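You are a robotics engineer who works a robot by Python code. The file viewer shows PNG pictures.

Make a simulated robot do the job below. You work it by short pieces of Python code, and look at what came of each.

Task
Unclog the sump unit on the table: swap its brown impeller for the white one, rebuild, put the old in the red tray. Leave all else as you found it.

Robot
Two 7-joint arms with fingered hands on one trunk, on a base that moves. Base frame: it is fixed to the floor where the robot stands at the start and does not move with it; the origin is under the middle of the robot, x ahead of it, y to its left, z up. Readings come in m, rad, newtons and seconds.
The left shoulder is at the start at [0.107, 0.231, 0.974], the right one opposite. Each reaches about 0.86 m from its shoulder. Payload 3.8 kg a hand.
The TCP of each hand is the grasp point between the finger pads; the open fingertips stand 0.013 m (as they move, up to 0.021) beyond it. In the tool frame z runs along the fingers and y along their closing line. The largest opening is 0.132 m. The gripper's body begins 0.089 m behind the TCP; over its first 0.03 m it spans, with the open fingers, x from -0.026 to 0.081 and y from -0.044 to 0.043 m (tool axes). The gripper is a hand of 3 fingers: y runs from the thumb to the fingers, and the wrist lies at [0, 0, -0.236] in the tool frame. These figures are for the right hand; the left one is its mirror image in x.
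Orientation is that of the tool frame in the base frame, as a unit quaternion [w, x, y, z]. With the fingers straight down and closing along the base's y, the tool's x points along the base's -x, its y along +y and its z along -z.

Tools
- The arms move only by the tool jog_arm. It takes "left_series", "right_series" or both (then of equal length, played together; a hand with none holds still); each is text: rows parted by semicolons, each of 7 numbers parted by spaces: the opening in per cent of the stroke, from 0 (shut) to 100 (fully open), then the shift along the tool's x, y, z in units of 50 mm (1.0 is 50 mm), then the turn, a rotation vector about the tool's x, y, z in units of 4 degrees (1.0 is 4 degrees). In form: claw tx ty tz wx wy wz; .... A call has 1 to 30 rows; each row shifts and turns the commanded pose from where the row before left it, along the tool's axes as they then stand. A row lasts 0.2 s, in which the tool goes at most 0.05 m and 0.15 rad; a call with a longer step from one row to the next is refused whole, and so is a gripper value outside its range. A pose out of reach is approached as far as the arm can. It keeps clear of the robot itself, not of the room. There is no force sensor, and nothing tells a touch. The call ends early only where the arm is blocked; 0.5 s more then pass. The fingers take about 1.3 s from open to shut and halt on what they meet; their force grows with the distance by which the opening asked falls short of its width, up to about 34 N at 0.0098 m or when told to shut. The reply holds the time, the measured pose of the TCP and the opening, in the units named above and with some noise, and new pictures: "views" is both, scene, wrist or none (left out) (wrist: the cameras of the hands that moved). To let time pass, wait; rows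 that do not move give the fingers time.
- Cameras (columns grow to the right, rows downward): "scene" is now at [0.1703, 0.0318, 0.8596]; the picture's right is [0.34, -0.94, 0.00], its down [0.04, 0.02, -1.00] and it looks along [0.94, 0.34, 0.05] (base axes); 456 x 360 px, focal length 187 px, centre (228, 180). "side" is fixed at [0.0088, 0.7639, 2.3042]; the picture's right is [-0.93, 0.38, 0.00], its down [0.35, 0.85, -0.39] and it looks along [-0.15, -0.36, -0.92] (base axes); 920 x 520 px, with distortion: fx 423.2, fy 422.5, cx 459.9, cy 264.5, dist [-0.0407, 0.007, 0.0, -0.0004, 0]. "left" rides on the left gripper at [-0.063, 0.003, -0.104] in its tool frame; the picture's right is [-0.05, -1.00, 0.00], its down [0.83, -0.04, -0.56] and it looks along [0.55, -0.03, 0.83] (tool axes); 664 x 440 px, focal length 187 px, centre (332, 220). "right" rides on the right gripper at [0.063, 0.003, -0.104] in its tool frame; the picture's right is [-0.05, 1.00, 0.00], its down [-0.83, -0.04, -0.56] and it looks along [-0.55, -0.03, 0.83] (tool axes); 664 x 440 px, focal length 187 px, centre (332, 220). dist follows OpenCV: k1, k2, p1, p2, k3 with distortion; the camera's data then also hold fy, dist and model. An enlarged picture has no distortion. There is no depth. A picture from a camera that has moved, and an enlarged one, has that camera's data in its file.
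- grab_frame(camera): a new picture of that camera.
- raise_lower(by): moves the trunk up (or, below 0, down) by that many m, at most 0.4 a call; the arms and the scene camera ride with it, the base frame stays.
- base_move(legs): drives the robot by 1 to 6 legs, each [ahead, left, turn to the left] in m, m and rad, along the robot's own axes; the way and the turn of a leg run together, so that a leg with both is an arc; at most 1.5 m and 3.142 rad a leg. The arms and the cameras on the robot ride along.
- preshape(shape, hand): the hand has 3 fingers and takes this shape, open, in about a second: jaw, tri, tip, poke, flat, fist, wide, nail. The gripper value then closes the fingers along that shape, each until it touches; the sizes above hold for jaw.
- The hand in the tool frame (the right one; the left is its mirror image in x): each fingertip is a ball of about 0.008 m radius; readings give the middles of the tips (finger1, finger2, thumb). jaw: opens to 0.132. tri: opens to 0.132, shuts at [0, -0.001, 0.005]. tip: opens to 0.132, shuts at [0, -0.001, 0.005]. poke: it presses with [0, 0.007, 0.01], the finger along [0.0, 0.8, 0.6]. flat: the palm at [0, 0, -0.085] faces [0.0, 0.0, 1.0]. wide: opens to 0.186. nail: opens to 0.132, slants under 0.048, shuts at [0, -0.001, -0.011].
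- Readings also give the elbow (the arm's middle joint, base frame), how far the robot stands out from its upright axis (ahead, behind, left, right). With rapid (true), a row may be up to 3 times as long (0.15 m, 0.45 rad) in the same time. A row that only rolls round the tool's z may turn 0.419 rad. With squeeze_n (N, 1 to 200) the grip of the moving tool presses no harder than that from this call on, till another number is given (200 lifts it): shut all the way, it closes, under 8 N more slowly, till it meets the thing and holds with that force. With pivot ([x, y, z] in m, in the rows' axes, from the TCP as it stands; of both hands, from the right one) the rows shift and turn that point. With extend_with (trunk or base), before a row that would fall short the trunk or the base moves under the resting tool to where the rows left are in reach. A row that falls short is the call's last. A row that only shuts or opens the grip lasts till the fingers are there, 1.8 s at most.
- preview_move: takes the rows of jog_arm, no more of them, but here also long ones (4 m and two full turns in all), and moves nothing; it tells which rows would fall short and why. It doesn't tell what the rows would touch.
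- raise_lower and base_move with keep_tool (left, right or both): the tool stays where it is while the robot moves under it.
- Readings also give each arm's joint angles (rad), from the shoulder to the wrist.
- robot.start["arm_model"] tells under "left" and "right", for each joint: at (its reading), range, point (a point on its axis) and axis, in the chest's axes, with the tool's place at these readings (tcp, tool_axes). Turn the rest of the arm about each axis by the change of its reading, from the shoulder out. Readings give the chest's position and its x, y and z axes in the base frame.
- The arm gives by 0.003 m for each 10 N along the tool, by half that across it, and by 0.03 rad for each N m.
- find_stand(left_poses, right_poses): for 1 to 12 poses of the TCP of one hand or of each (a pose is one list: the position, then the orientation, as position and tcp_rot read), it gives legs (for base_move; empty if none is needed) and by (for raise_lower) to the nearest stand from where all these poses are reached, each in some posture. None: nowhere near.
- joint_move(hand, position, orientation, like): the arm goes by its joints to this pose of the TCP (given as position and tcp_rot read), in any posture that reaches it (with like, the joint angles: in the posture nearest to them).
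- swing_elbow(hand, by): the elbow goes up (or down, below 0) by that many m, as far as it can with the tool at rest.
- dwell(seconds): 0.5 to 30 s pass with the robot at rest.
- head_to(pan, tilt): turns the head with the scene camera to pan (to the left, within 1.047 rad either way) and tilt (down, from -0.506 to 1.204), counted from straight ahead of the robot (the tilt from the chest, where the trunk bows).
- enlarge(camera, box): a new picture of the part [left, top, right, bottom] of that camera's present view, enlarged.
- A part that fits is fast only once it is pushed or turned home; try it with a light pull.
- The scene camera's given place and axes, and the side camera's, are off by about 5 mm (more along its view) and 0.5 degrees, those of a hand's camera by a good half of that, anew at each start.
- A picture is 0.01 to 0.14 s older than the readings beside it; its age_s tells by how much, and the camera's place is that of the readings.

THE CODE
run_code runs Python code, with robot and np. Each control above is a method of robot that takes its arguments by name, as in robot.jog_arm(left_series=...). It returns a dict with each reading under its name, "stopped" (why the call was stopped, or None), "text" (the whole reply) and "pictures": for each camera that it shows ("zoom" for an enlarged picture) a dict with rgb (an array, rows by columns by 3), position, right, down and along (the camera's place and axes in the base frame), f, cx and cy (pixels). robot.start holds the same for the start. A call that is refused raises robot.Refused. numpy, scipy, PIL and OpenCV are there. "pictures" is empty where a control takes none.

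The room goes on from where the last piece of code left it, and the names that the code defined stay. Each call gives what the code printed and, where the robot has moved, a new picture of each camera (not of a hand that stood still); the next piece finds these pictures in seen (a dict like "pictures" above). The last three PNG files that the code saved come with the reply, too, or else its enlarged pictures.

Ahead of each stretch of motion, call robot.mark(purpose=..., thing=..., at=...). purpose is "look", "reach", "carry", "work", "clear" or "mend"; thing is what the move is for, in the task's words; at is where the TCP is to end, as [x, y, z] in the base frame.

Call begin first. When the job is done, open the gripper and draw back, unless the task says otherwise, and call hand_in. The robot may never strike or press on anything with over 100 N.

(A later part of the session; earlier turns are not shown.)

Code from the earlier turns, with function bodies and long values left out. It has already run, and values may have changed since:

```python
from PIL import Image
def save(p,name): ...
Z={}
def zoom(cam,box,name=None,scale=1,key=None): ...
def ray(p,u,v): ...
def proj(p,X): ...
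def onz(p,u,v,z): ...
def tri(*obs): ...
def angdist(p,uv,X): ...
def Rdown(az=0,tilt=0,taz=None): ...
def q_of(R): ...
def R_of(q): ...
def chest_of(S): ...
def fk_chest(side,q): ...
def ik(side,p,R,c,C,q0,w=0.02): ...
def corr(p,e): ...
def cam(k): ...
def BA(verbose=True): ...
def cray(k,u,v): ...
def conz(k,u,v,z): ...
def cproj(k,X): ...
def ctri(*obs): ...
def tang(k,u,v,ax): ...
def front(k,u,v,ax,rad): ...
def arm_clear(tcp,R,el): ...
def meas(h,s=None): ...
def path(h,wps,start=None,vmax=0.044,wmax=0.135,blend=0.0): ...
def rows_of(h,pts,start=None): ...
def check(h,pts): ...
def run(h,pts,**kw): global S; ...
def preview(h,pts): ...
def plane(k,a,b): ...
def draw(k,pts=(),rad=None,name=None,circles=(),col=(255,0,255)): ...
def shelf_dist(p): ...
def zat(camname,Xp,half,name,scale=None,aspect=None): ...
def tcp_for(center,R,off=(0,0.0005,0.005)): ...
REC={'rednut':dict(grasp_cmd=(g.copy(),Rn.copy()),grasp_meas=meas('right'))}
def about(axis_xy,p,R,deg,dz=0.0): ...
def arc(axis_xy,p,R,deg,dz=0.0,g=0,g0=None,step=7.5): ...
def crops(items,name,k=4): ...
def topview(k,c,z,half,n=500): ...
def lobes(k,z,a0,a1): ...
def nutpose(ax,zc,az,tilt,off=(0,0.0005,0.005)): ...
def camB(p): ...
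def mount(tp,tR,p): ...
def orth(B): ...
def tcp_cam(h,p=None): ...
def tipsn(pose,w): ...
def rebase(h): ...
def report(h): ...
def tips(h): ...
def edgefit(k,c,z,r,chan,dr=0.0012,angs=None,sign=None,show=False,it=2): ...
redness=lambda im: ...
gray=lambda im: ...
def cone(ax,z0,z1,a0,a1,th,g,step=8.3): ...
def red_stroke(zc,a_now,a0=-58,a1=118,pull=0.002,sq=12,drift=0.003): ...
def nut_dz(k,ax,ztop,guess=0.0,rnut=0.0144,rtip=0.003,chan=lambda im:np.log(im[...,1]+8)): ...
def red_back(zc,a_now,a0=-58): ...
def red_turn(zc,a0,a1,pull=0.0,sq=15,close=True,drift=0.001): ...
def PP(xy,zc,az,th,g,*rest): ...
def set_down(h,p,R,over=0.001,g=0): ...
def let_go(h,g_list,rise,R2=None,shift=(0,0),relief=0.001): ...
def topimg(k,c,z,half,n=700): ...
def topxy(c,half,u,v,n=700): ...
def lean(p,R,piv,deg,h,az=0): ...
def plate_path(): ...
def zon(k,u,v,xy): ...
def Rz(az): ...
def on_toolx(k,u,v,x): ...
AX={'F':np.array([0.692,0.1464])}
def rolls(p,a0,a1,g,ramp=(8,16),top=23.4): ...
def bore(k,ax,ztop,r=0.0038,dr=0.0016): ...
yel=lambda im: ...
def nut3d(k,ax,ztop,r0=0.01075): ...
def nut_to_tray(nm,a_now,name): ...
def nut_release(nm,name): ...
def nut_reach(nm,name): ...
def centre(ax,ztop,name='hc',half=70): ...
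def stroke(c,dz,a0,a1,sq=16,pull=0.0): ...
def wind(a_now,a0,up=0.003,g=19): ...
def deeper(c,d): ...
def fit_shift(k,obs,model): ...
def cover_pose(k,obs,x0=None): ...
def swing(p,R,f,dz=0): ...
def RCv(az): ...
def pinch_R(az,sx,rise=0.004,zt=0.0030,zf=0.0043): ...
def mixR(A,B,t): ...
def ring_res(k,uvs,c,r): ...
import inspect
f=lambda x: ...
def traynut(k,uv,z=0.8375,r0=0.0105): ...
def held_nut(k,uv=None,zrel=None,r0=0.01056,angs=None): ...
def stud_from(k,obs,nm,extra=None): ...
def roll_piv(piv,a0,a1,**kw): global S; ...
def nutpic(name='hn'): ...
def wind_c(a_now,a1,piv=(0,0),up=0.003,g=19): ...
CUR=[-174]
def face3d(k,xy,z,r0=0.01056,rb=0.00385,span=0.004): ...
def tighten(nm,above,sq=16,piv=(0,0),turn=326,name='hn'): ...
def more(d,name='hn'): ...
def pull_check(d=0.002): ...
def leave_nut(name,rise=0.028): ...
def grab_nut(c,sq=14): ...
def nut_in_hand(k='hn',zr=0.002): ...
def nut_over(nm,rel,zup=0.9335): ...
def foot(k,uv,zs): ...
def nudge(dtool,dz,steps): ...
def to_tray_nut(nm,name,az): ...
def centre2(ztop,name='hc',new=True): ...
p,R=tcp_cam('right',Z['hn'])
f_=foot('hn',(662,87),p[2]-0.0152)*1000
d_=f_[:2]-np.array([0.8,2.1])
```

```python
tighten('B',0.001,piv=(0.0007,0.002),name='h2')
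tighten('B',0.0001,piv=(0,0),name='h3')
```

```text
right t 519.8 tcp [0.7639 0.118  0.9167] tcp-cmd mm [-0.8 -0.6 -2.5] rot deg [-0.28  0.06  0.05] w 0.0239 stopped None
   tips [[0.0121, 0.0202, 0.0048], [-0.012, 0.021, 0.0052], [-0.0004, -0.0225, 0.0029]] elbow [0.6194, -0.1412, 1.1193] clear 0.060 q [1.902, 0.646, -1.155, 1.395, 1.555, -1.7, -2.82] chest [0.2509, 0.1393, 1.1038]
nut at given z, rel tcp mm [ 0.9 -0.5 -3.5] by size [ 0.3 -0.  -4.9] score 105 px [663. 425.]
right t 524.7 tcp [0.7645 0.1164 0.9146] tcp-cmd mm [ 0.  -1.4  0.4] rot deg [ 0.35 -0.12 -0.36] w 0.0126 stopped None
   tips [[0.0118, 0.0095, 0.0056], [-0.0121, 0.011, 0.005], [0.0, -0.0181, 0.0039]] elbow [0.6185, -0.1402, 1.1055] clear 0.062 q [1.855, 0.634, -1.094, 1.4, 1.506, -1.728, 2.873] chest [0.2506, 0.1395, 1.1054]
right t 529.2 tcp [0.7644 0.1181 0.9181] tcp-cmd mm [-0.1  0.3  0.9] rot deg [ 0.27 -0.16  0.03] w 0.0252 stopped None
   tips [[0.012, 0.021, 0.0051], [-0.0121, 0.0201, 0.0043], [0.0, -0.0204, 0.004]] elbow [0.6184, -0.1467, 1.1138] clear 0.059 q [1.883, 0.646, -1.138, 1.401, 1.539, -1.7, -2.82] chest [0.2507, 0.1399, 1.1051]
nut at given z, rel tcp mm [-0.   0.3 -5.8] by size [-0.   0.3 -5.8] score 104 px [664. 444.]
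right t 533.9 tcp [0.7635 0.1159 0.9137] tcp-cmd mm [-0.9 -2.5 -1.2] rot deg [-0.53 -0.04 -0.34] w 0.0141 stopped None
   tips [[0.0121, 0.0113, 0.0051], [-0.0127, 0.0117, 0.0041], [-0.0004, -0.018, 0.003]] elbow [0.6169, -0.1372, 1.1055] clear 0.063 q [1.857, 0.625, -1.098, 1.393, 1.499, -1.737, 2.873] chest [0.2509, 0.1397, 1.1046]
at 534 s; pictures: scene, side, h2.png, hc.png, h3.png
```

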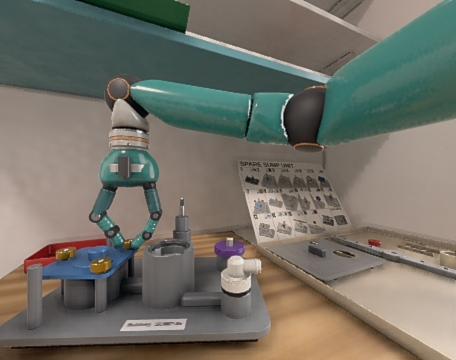

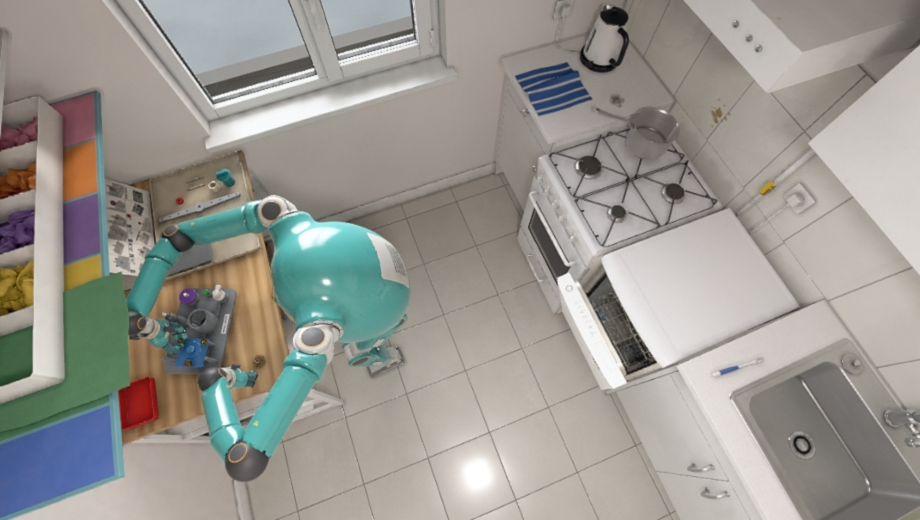

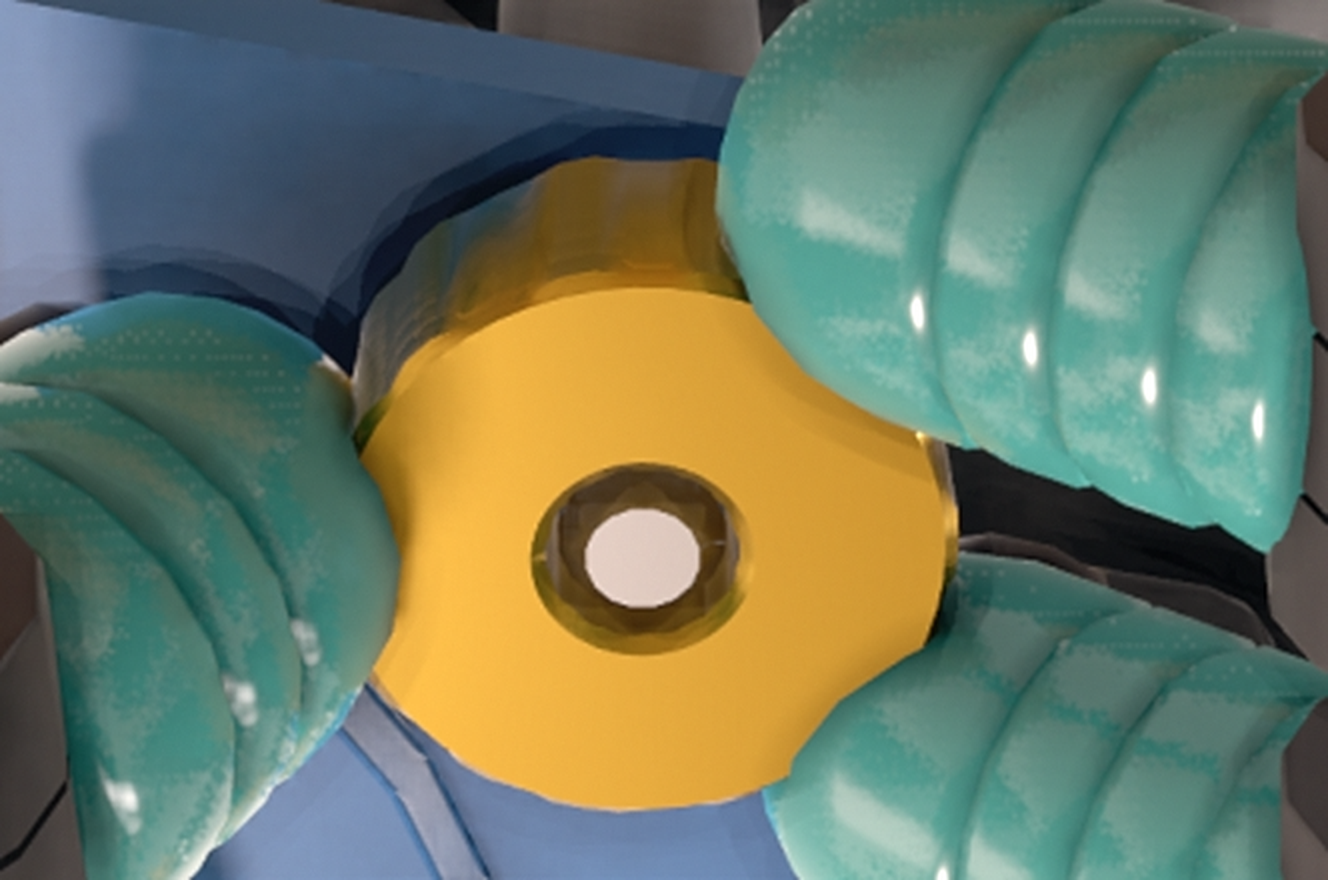

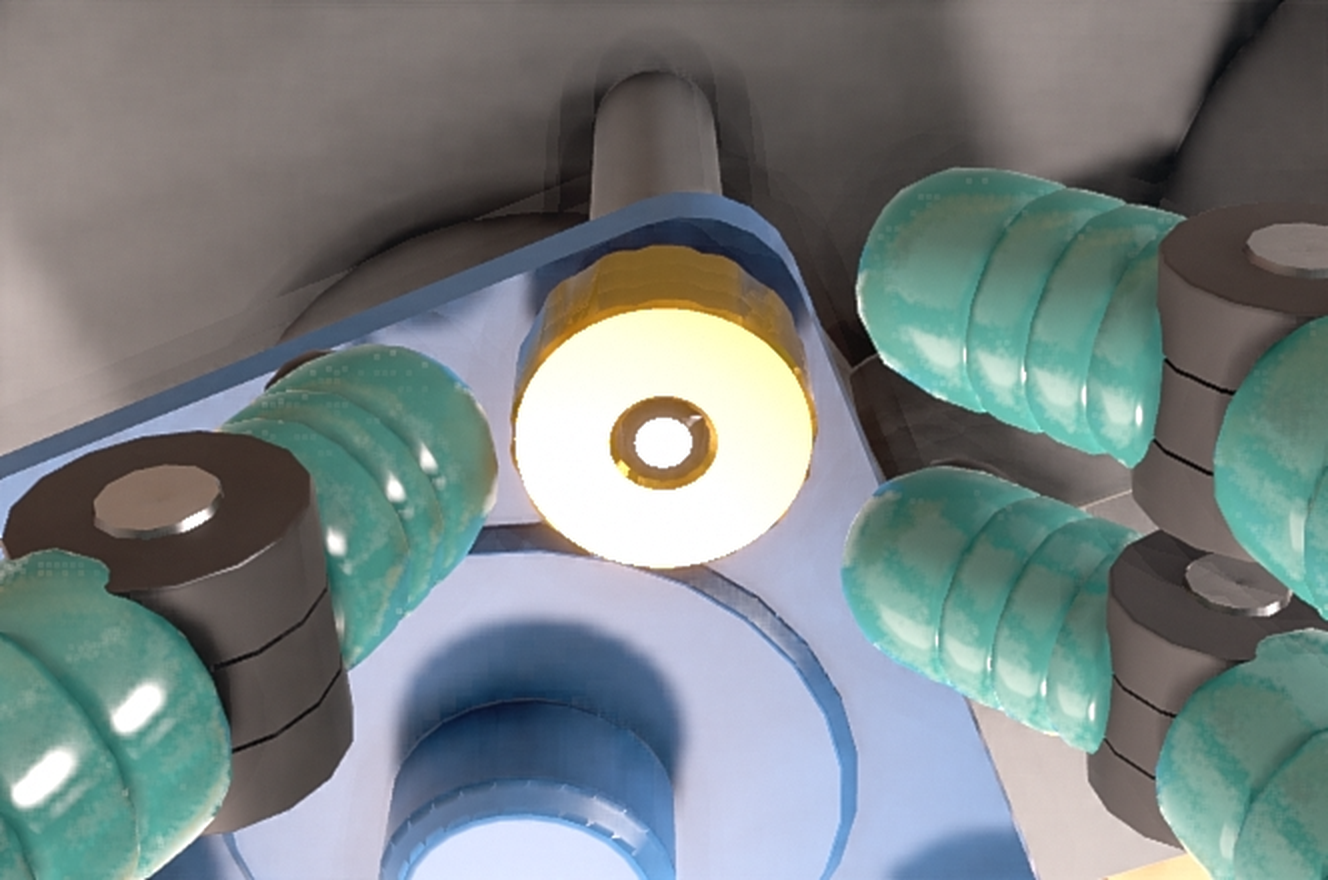

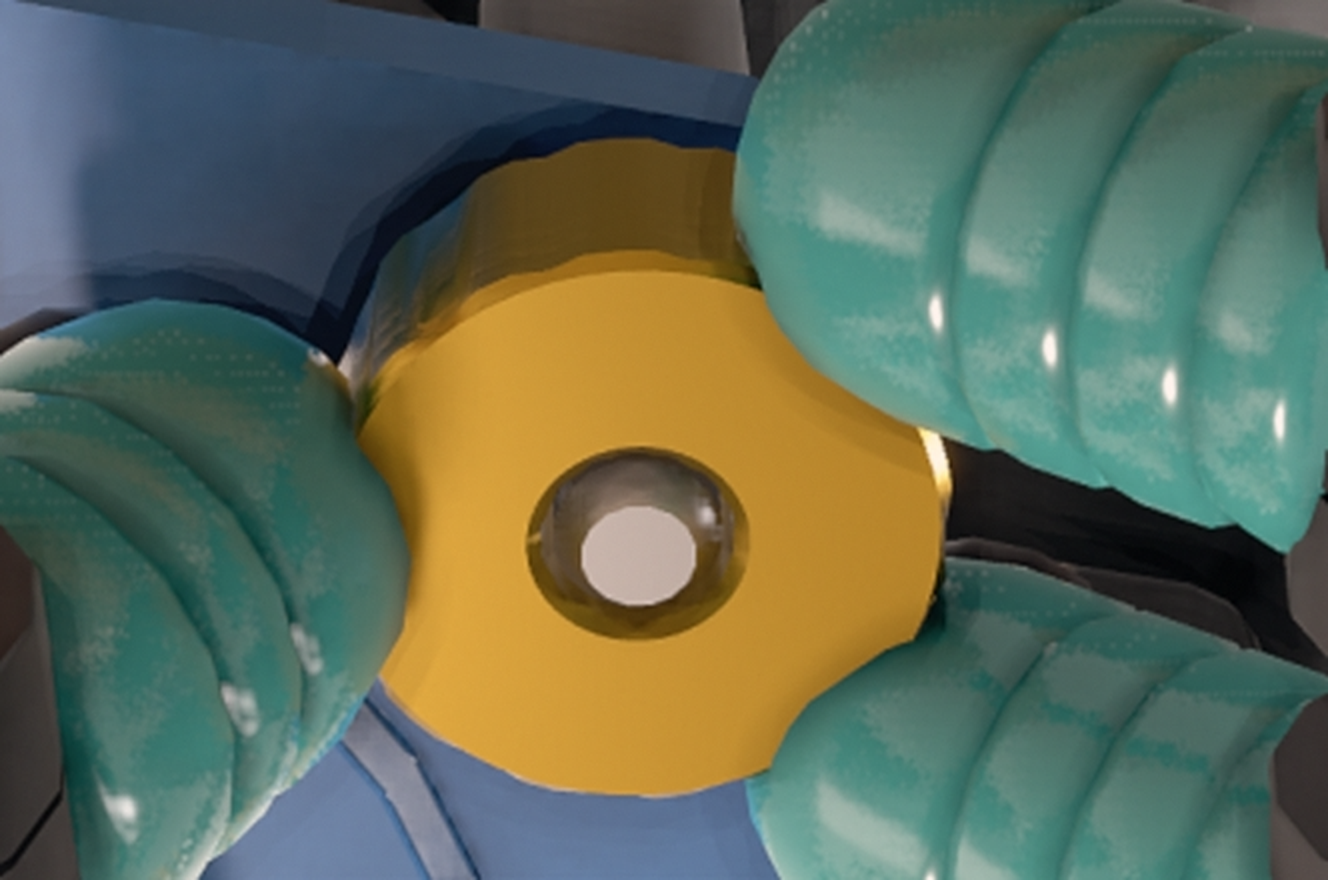

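```python
tighten('B',-0.0007,sq=24,piv=(0,0),turn=185,name='h2'); more(28)
```

```text
right t 538.4 tcp [0.7645 0.1182 0.9167] tcp-cmd mm [ 0.2 -0.2 -1.1] rot deg [-0.06 -0.    0.23] w 0.025 stopped None
   tips [[0.0122, 0.0196, 0.0046], [-0.0121, 0.0204, 0.0063], [-0.0003, -0.0212, 0.0043]] elbow [0.6182, -0.1401, 1.1165] clear 0.060 q [1.887, 0.641, -1.14, 1.391, 1.539, -1.705, -2.826] chest [0.2508, 0.1399, 1.1048]
nut at given z, rel tcp mm [-0.2 -0.6 -5.2] by size [-0.7 -0.2 -6.3] score 100 px [675. 437.]
right t 541.6 tcp [0.7641 0.1191 0.9165] tcp-cmd mm [-0.   1.3  2.1] rot deg [-0.14  0.16 -0.38] w 0.0135 stopped None
   tips [[0.012, 0.0091, 0.0038], [-0.0118, 0.0109, 0.0052], [0.0001, -0.0169, 0.0032]] elbow [0.6192, -0.1378, 1.1106] clear 0.060 q [1.881, 0.637, -1.131, 1.391, 1.532, -1.712, 0.414] chest [0.2508, 0.1402, 1.1037]
right t 542.5 tcp [0.7628 0.12   0.9165] tcp-cmd mm [-1.3  2.2  2.1] rot deg [ 0.47  0.09 -0.18] w 0.0136 stopped None
   tips [[0.0127, 0.0078, 0.0034], [-0.0118, 0.0132, 0.0053], [0.0, -0.0169, 0.0017]] elbow [0.6201, -0.138, 1.1096] clear 0.061 q [1.868, 0.635, -1.108, 1.395, 1.52, -1.719, 0.897] chest [0.2509, 0.1402, 1.1038]
at 542 s; pictures: scene, right, side, hc.png, h2.png, hn.png
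```

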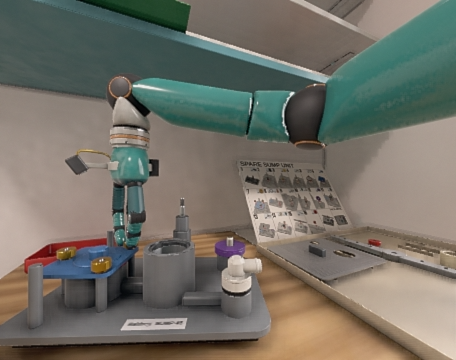

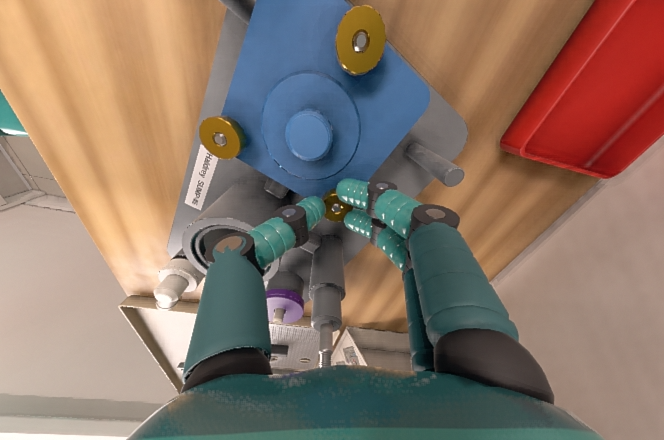

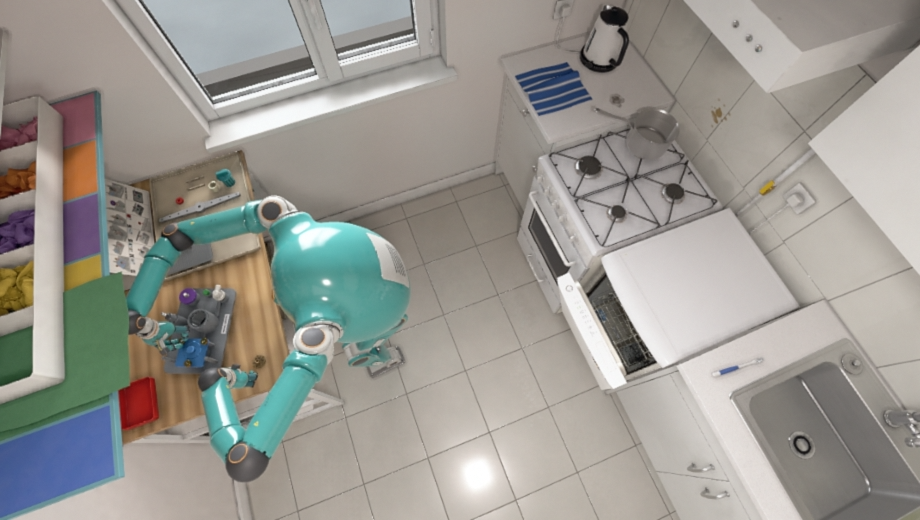

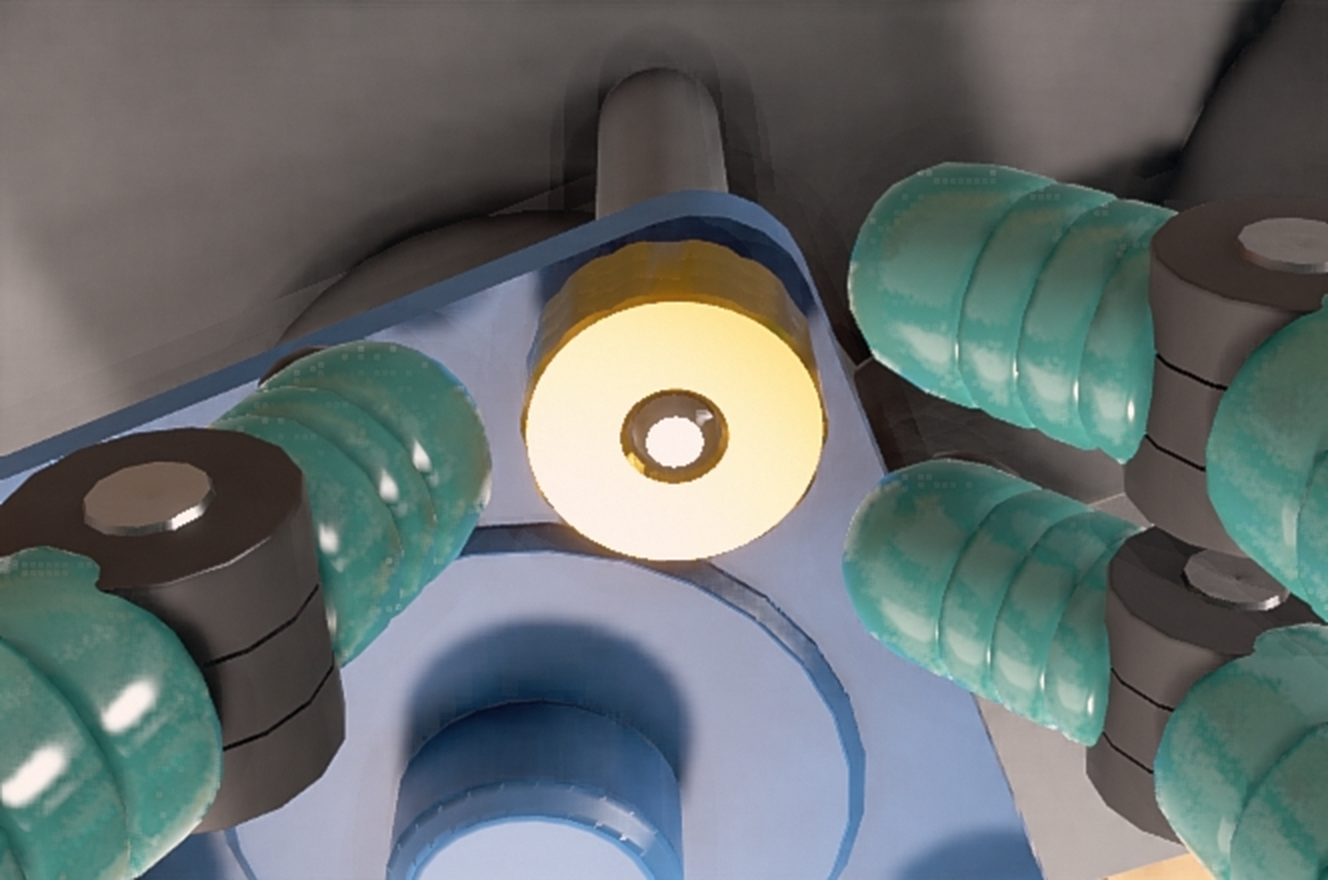

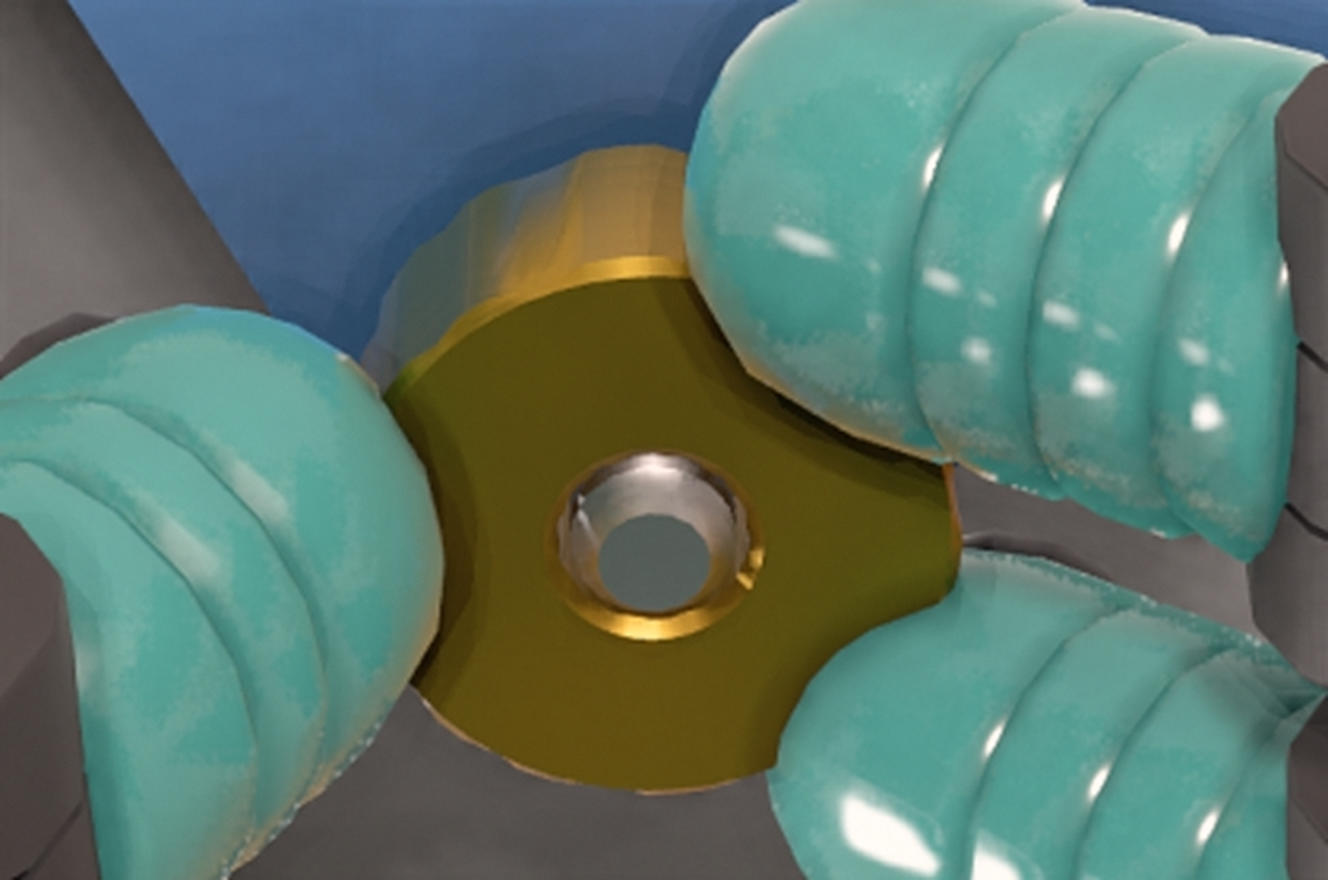

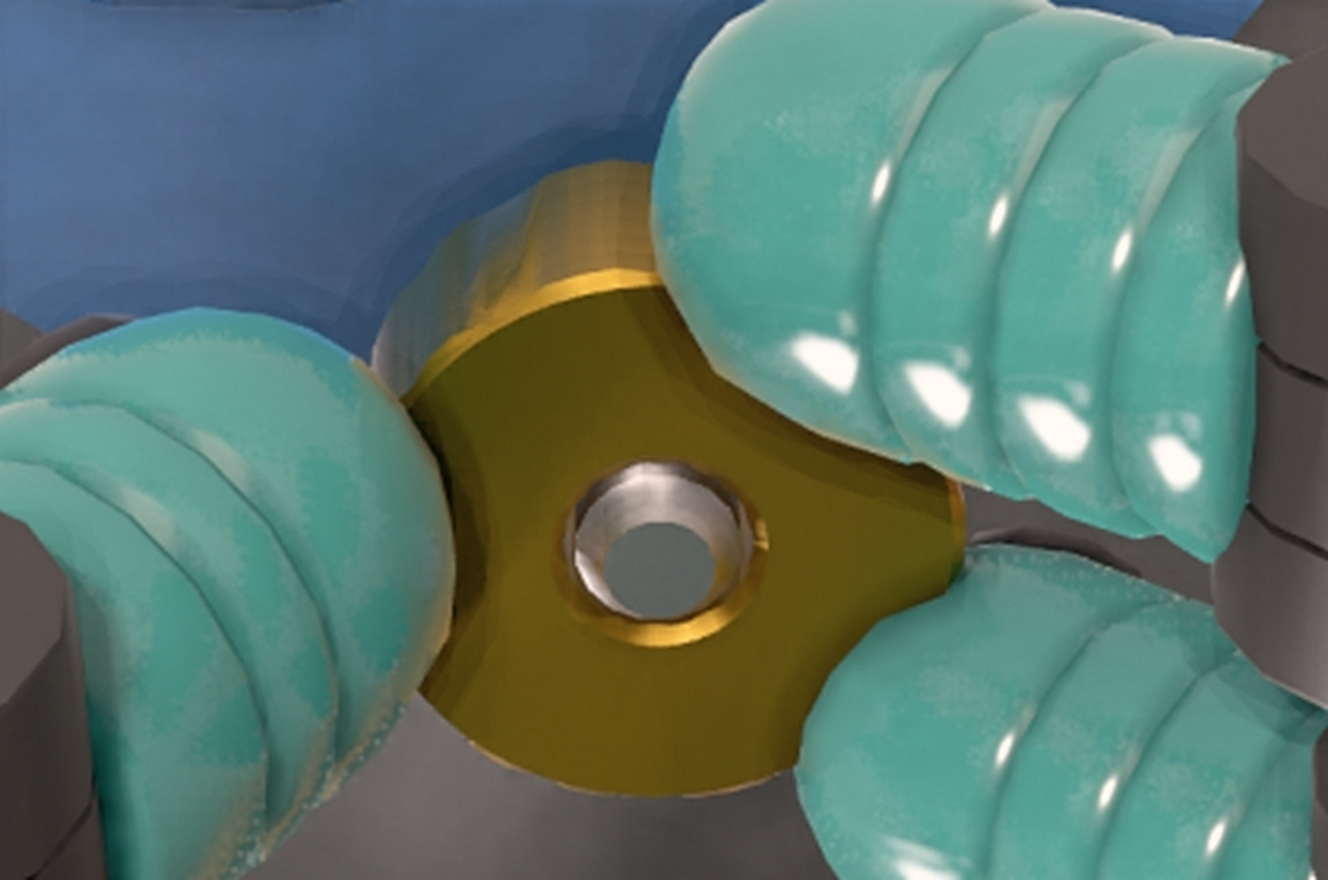

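```python
pull_check(); leave_nut('third brass nut'); rebase('right')
zat('scene',np.array([0.735,0.16,0.90]),50,'sc')
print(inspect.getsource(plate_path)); 
for k,v in REC['plate'].items():
    if k=='liftpts':
        for q in v: print(np.round(q[0],4),np.round(q[1][:,2],3),q[2])
    else: print(k,v)
print([k for k in Z.keys()])
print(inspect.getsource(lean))
```

```text
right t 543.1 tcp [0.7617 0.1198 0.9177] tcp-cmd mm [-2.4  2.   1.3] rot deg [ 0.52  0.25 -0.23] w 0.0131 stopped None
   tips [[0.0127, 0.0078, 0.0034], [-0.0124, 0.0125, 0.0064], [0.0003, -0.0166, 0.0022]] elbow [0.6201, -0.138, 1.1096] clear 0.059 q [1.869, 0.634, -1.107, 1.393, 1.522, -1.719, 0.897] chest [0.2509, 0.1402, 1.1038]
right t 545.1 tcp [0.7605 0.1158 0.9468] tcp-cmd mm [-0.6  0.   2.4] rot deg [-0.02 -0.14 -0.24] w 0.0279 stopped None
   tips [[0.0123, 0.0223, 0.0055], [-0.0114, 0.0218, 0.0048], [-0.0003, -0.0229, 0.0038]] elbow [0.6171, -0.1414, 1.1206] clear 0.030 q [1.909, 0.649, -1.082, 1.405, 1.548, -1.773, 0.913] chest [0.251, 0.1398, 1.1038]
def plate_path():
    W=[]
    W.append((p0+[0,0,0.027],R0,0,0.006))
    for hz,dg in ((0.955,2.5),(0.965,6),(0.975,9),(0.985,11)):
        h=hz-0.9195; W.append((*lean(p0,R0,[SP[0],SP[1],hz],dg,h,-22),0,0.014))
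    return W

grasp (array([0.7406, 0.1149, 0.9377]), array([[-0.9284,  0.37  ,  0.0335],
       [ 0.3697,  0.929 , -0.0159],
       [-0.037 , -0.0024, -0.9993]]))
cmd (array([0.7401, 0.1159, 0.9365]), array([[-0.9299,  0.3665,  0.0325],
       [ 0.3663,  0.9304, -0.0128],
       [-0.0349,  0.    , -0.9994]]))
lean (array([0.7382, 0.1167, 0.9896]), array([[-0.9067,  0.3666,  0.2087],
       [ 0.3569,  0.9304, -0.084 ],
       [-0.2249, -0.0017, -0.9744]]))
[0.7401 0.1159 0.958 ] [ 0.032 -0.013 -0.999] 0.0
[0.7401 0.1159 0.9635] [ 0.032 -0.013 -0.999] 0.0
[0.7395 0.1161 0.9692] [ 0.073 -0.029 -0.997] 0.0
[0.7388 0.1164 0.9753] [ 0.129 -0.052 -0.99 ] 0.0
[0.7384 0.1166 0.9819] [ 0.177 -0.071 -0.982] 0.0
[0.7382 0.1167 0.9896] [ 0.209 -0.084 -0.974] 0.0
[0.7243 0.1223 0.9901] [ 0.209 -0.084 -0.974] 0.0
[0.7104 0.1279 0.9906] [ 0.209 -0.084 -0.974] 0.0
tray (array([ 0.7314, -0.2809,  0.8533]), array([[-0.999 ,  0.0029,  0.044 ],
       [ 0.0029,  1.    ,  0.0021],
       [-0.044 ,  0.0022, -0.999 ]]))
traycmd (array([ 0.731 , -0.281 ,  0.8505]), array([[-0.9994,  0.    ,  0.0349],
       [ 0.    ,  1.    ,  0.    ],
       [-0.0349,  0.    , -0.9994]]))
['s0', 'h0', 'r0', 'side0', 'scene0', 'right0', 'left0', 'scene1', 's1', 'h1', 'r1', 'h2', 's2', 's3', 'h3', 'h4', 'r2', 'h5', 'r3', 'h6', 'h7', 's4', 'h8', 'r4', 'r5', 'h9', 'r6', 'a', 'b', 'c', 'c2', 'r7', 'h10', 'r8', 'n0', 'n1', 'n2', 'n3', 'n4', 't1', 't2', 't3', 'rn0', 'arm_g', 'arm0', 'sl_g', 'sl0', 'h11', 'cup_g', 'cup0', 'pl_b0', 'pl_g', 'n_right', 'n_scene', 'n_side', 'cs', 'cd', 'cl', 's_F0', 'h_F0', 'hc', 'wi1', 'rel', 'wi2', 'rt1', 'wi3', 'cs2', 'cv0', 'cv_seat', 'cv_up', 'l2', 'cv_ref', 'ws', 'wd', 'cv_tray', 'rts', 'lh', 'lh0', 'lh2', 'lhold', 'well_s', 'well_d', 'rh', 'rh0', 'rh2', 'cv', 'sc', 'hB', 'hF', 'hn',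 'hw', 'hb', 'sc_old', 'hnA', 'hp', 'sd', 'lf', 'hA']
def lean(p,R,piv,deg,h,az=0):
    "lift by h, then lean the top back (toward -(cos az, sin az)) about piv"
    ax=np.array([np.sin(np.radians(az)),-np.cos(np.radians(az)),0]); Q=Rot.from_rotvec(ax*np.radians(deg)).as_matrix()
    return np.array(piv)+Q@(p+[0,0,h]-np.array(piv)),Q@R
at 545 s; pictures: scene, right, side, hp.png, sc.png
```

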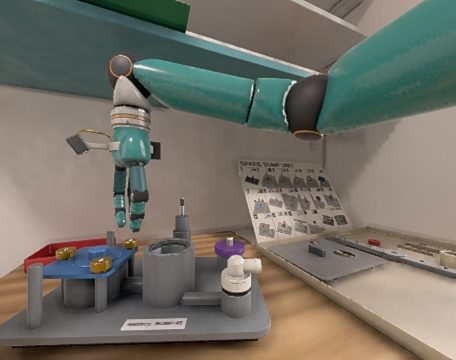

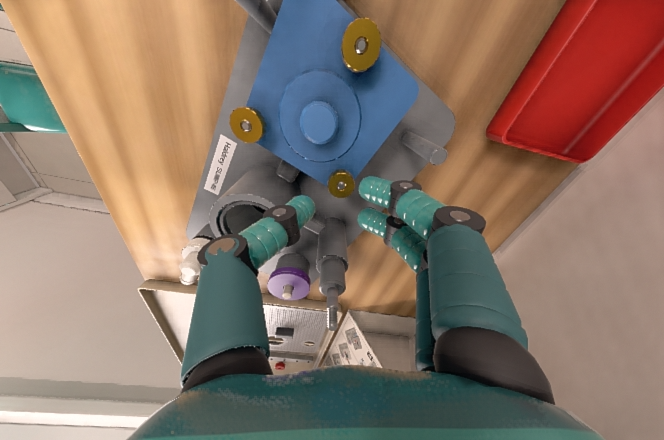

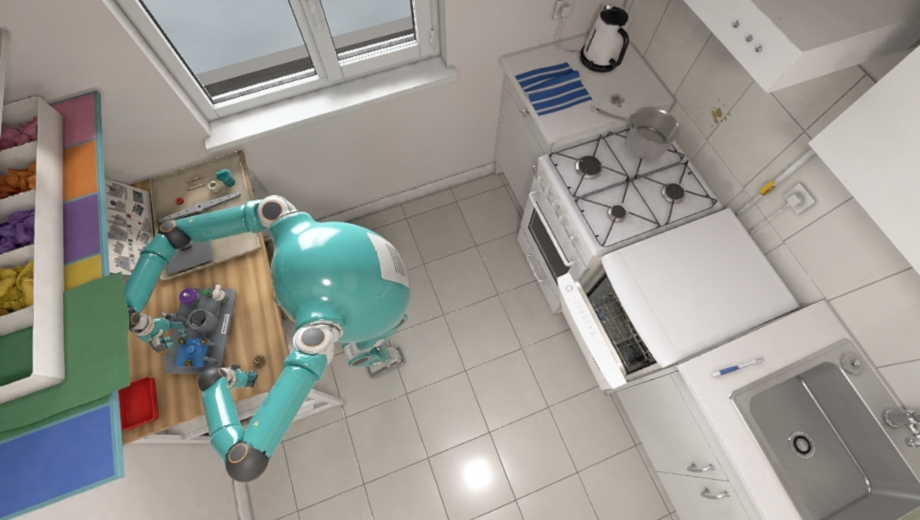

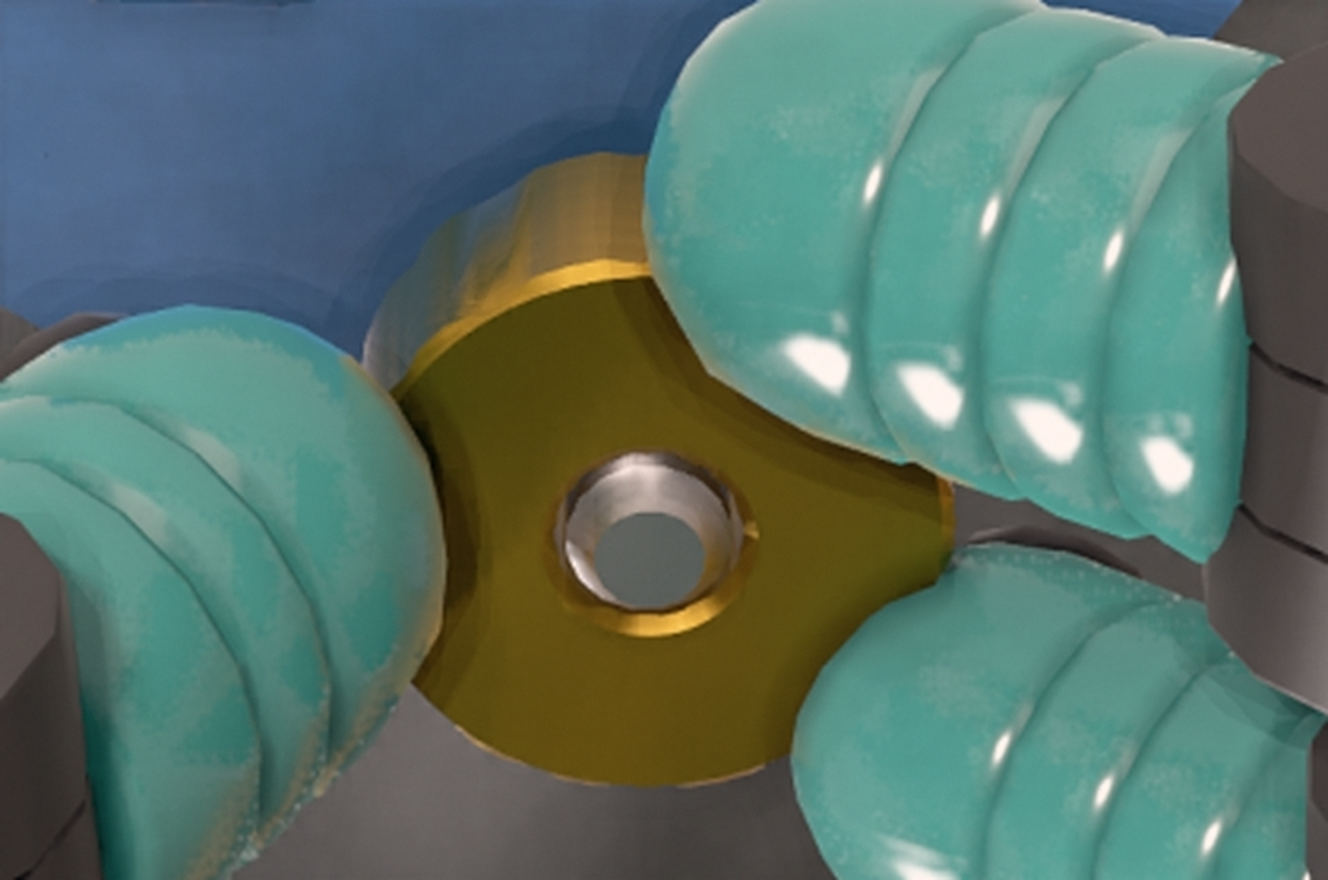

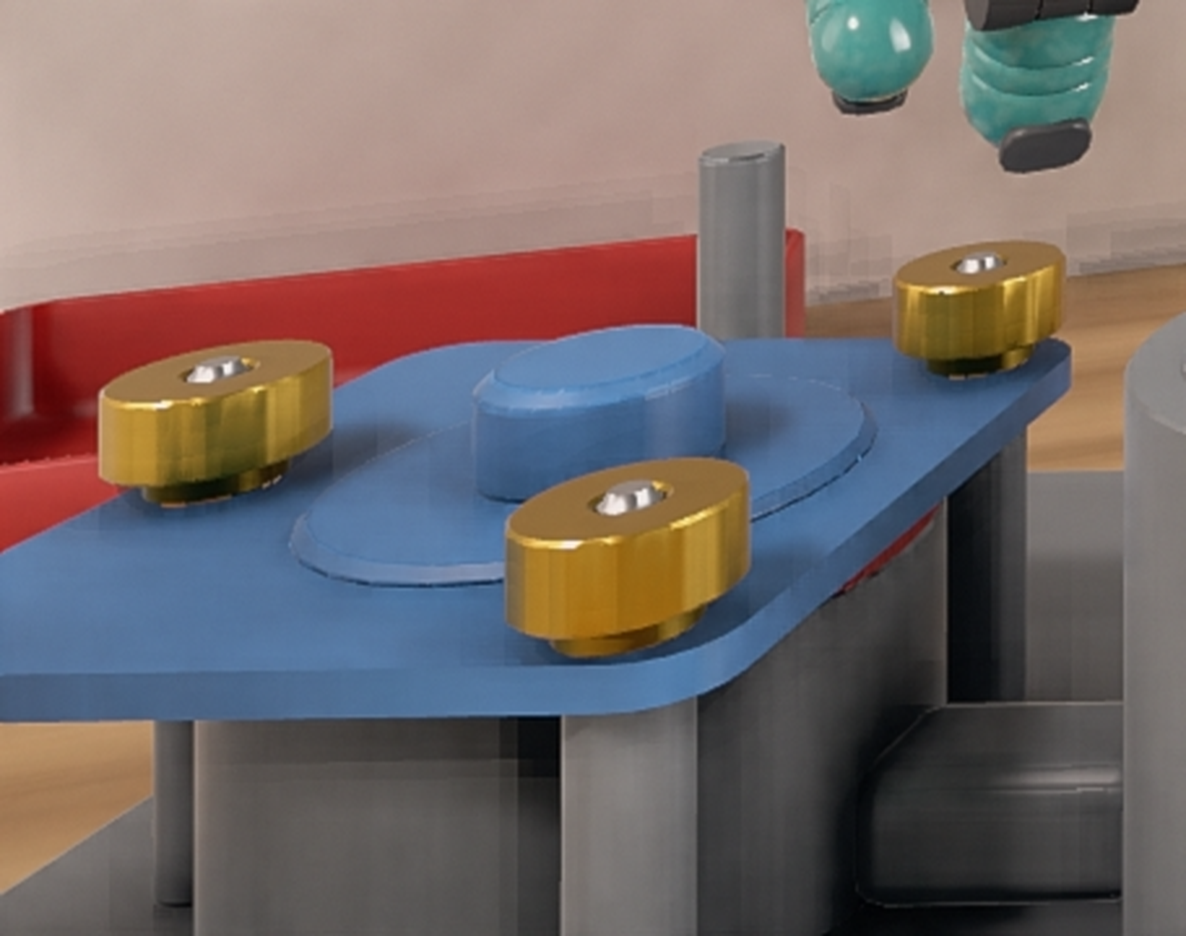

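```python
for k in ('pl_g','pl_b0'):
    Image.fromarray(Z[k]['rgb']).save(k+'.png'); print(k,Z[k]['cam'],Z[k]['rgb'].shape,Z[k]['f'],Z[k]['cx'],Z[k]['cy'],Z[k]['position'])
zoom('scene',[232,152,362,254],'plac',3)
```

```text
pl_g right (880, 1328, 3) 606.4 719.0 650.6 [0.68   0.1425 1.0391]
pl_b0 scene (1080, 1368, 3) 1220.1 1420.1999999999998 100.19999999999999 [0.4033 0.102  1.0102]
at 545 s; pictures: pl_g.png, pl_b0.png, plac.png
```

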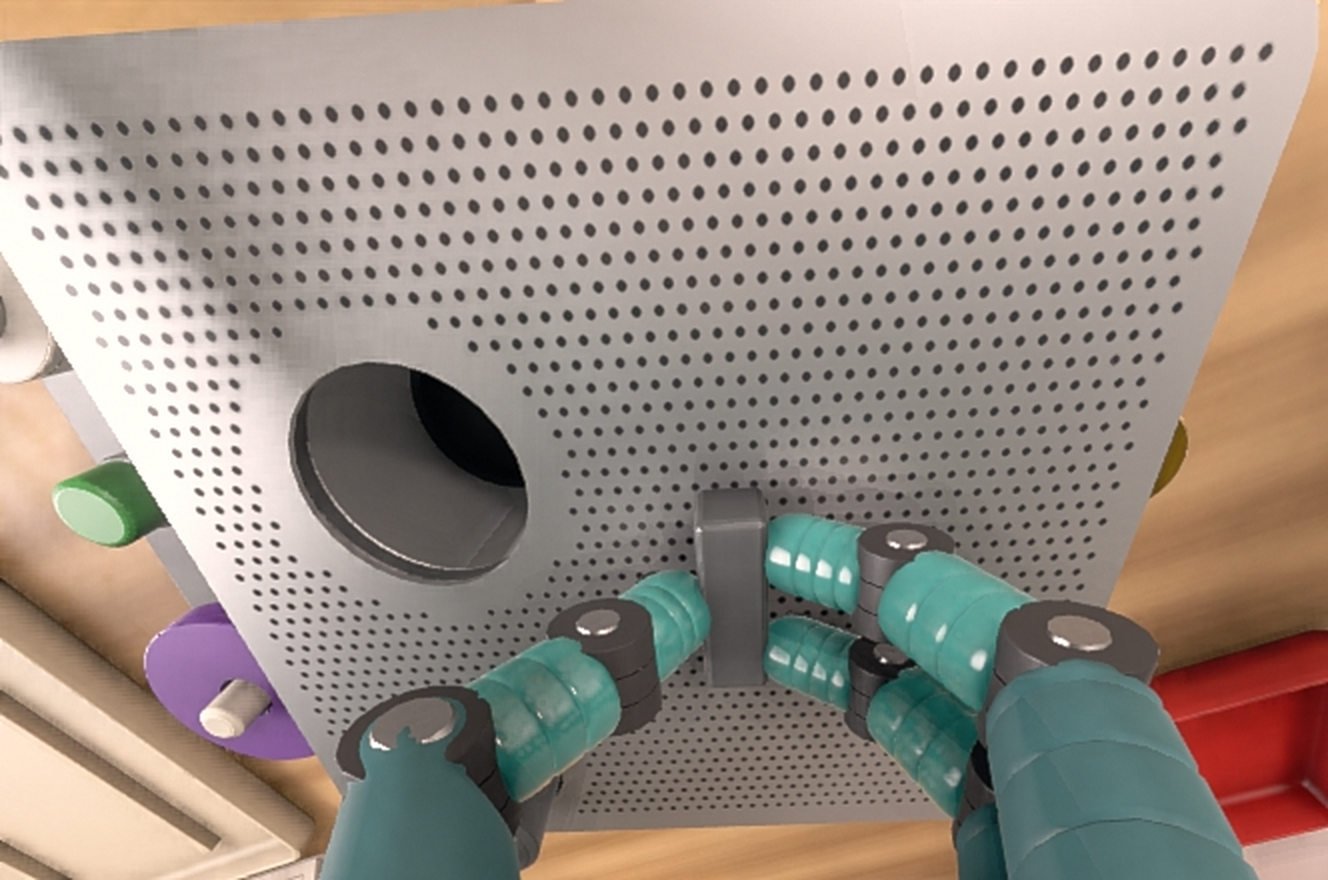

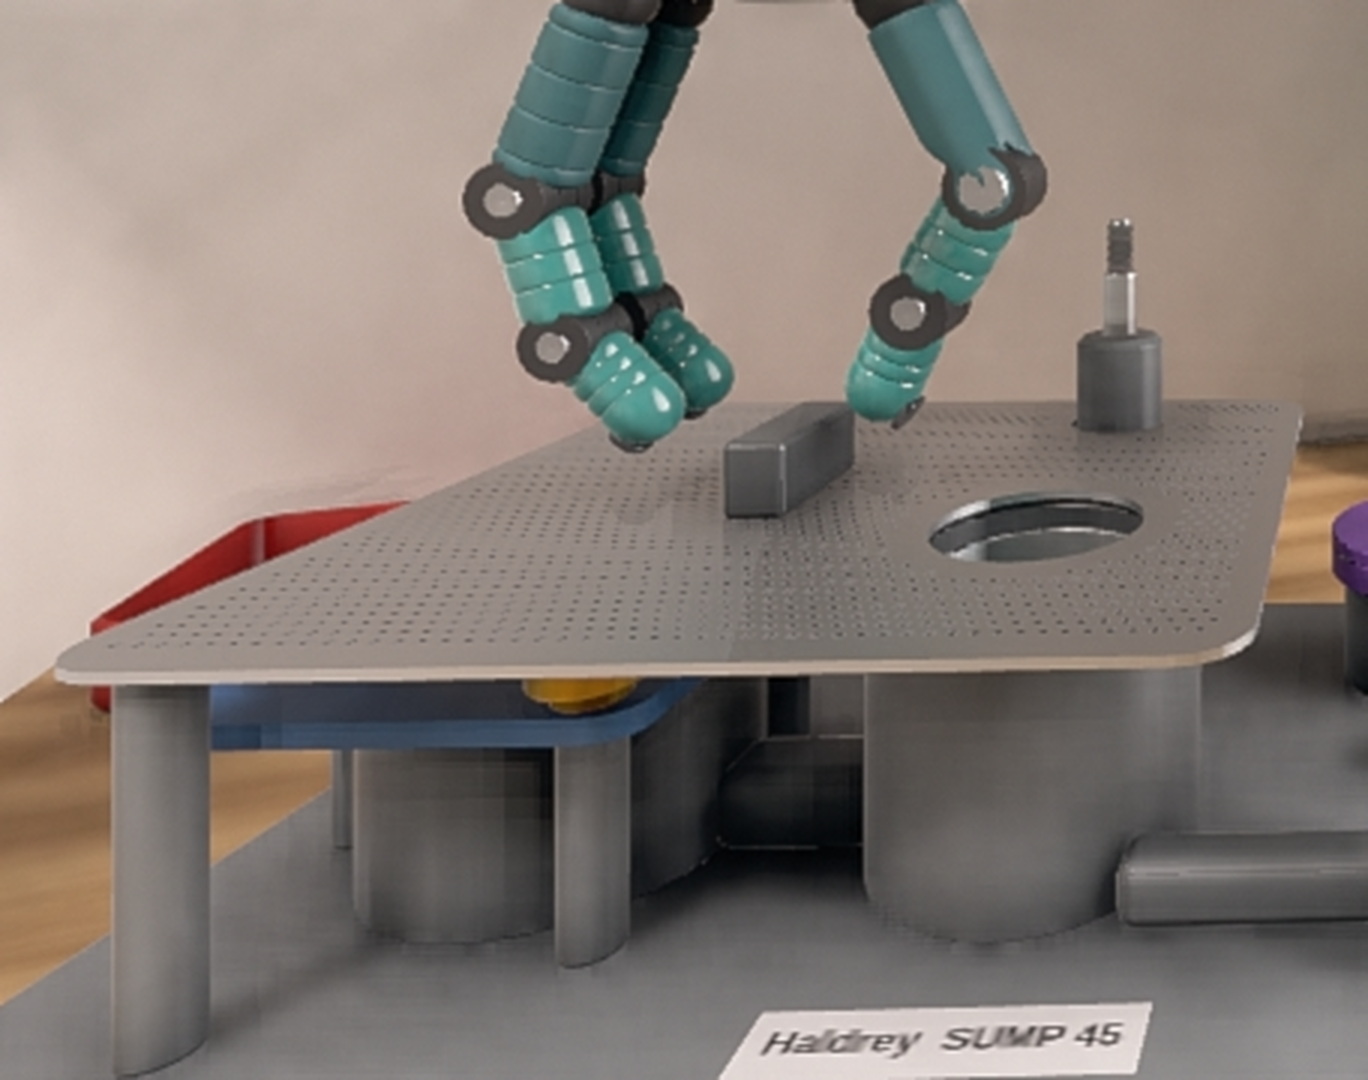

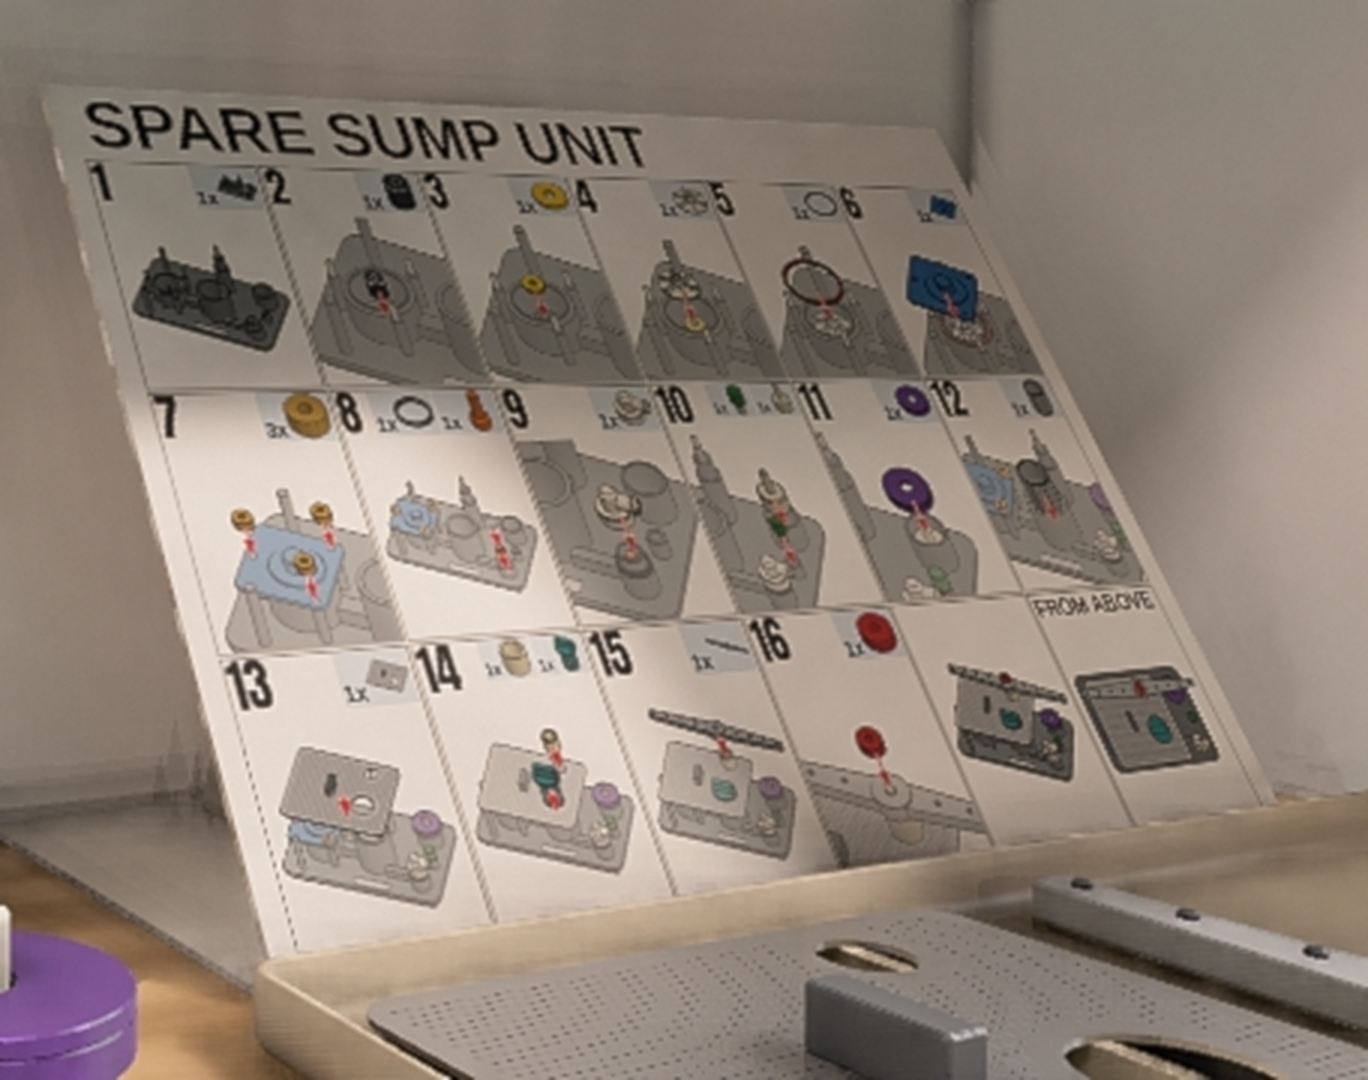

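```python
robot.mark(purpose="reach",thing="filter plate",at=[0.731,-0.281,0.852])
W=[((0.705,0.085,0.962),Rz(-62),22),((0.675,-0.02,0.966),Rz(-42),22),((0.705,-0.19,0.935),Rdown(-14,1),22),((0.729,-0.272,0.892),Rdown(-2,2),22),((0.731,-0.281,0.872),Rdown(0,2),22,0.012)]
pts=path('right',W); assert check('right',pts)>0.01
run('right',pts); zoom('right',[111,57,520,328],'pl',2); print(tcp_cam('right',Z['pl']))
```

```text
rows 14 shelf clearance 0.023 at row 0 ik err 0.0002 q [ 1.31  1.53 -0.88  1.64  1.61 -1.5  -1.11] elbow [ 0.443 -0.386  1.118]
right t 548.4 tcp [ 0.731  -0.28    0.8707] tcp-cmd mm [ 0.   1.  -1.3] rot deg [ 0.12  0.15 -0.24] w 0.0279 stopped None
   tips [[0.0123, 0.0223, 0.0055], [-0.0114, 0.0218, 0.0048], [-0.0003, -0.0229, 0.0038]] elbow [0.4443, -0.3827, 1.1295] clear 0.107 q [1.389, 1.553, -0.983, 1.644, 1.639, -1.466, -1.115] chest [0.252, 0.1403, 1.1025]
(array([ 0.731 , -0.28  ,  0.8707]), array([[-0.9995,  0.0042,  0.0323],
       [ 0.0043,  1.    ,  0.0019],
       [-0.0322,  0.0021, -0.9995]]))
at 548 s; pictures: scene, right, side, pl.png
```

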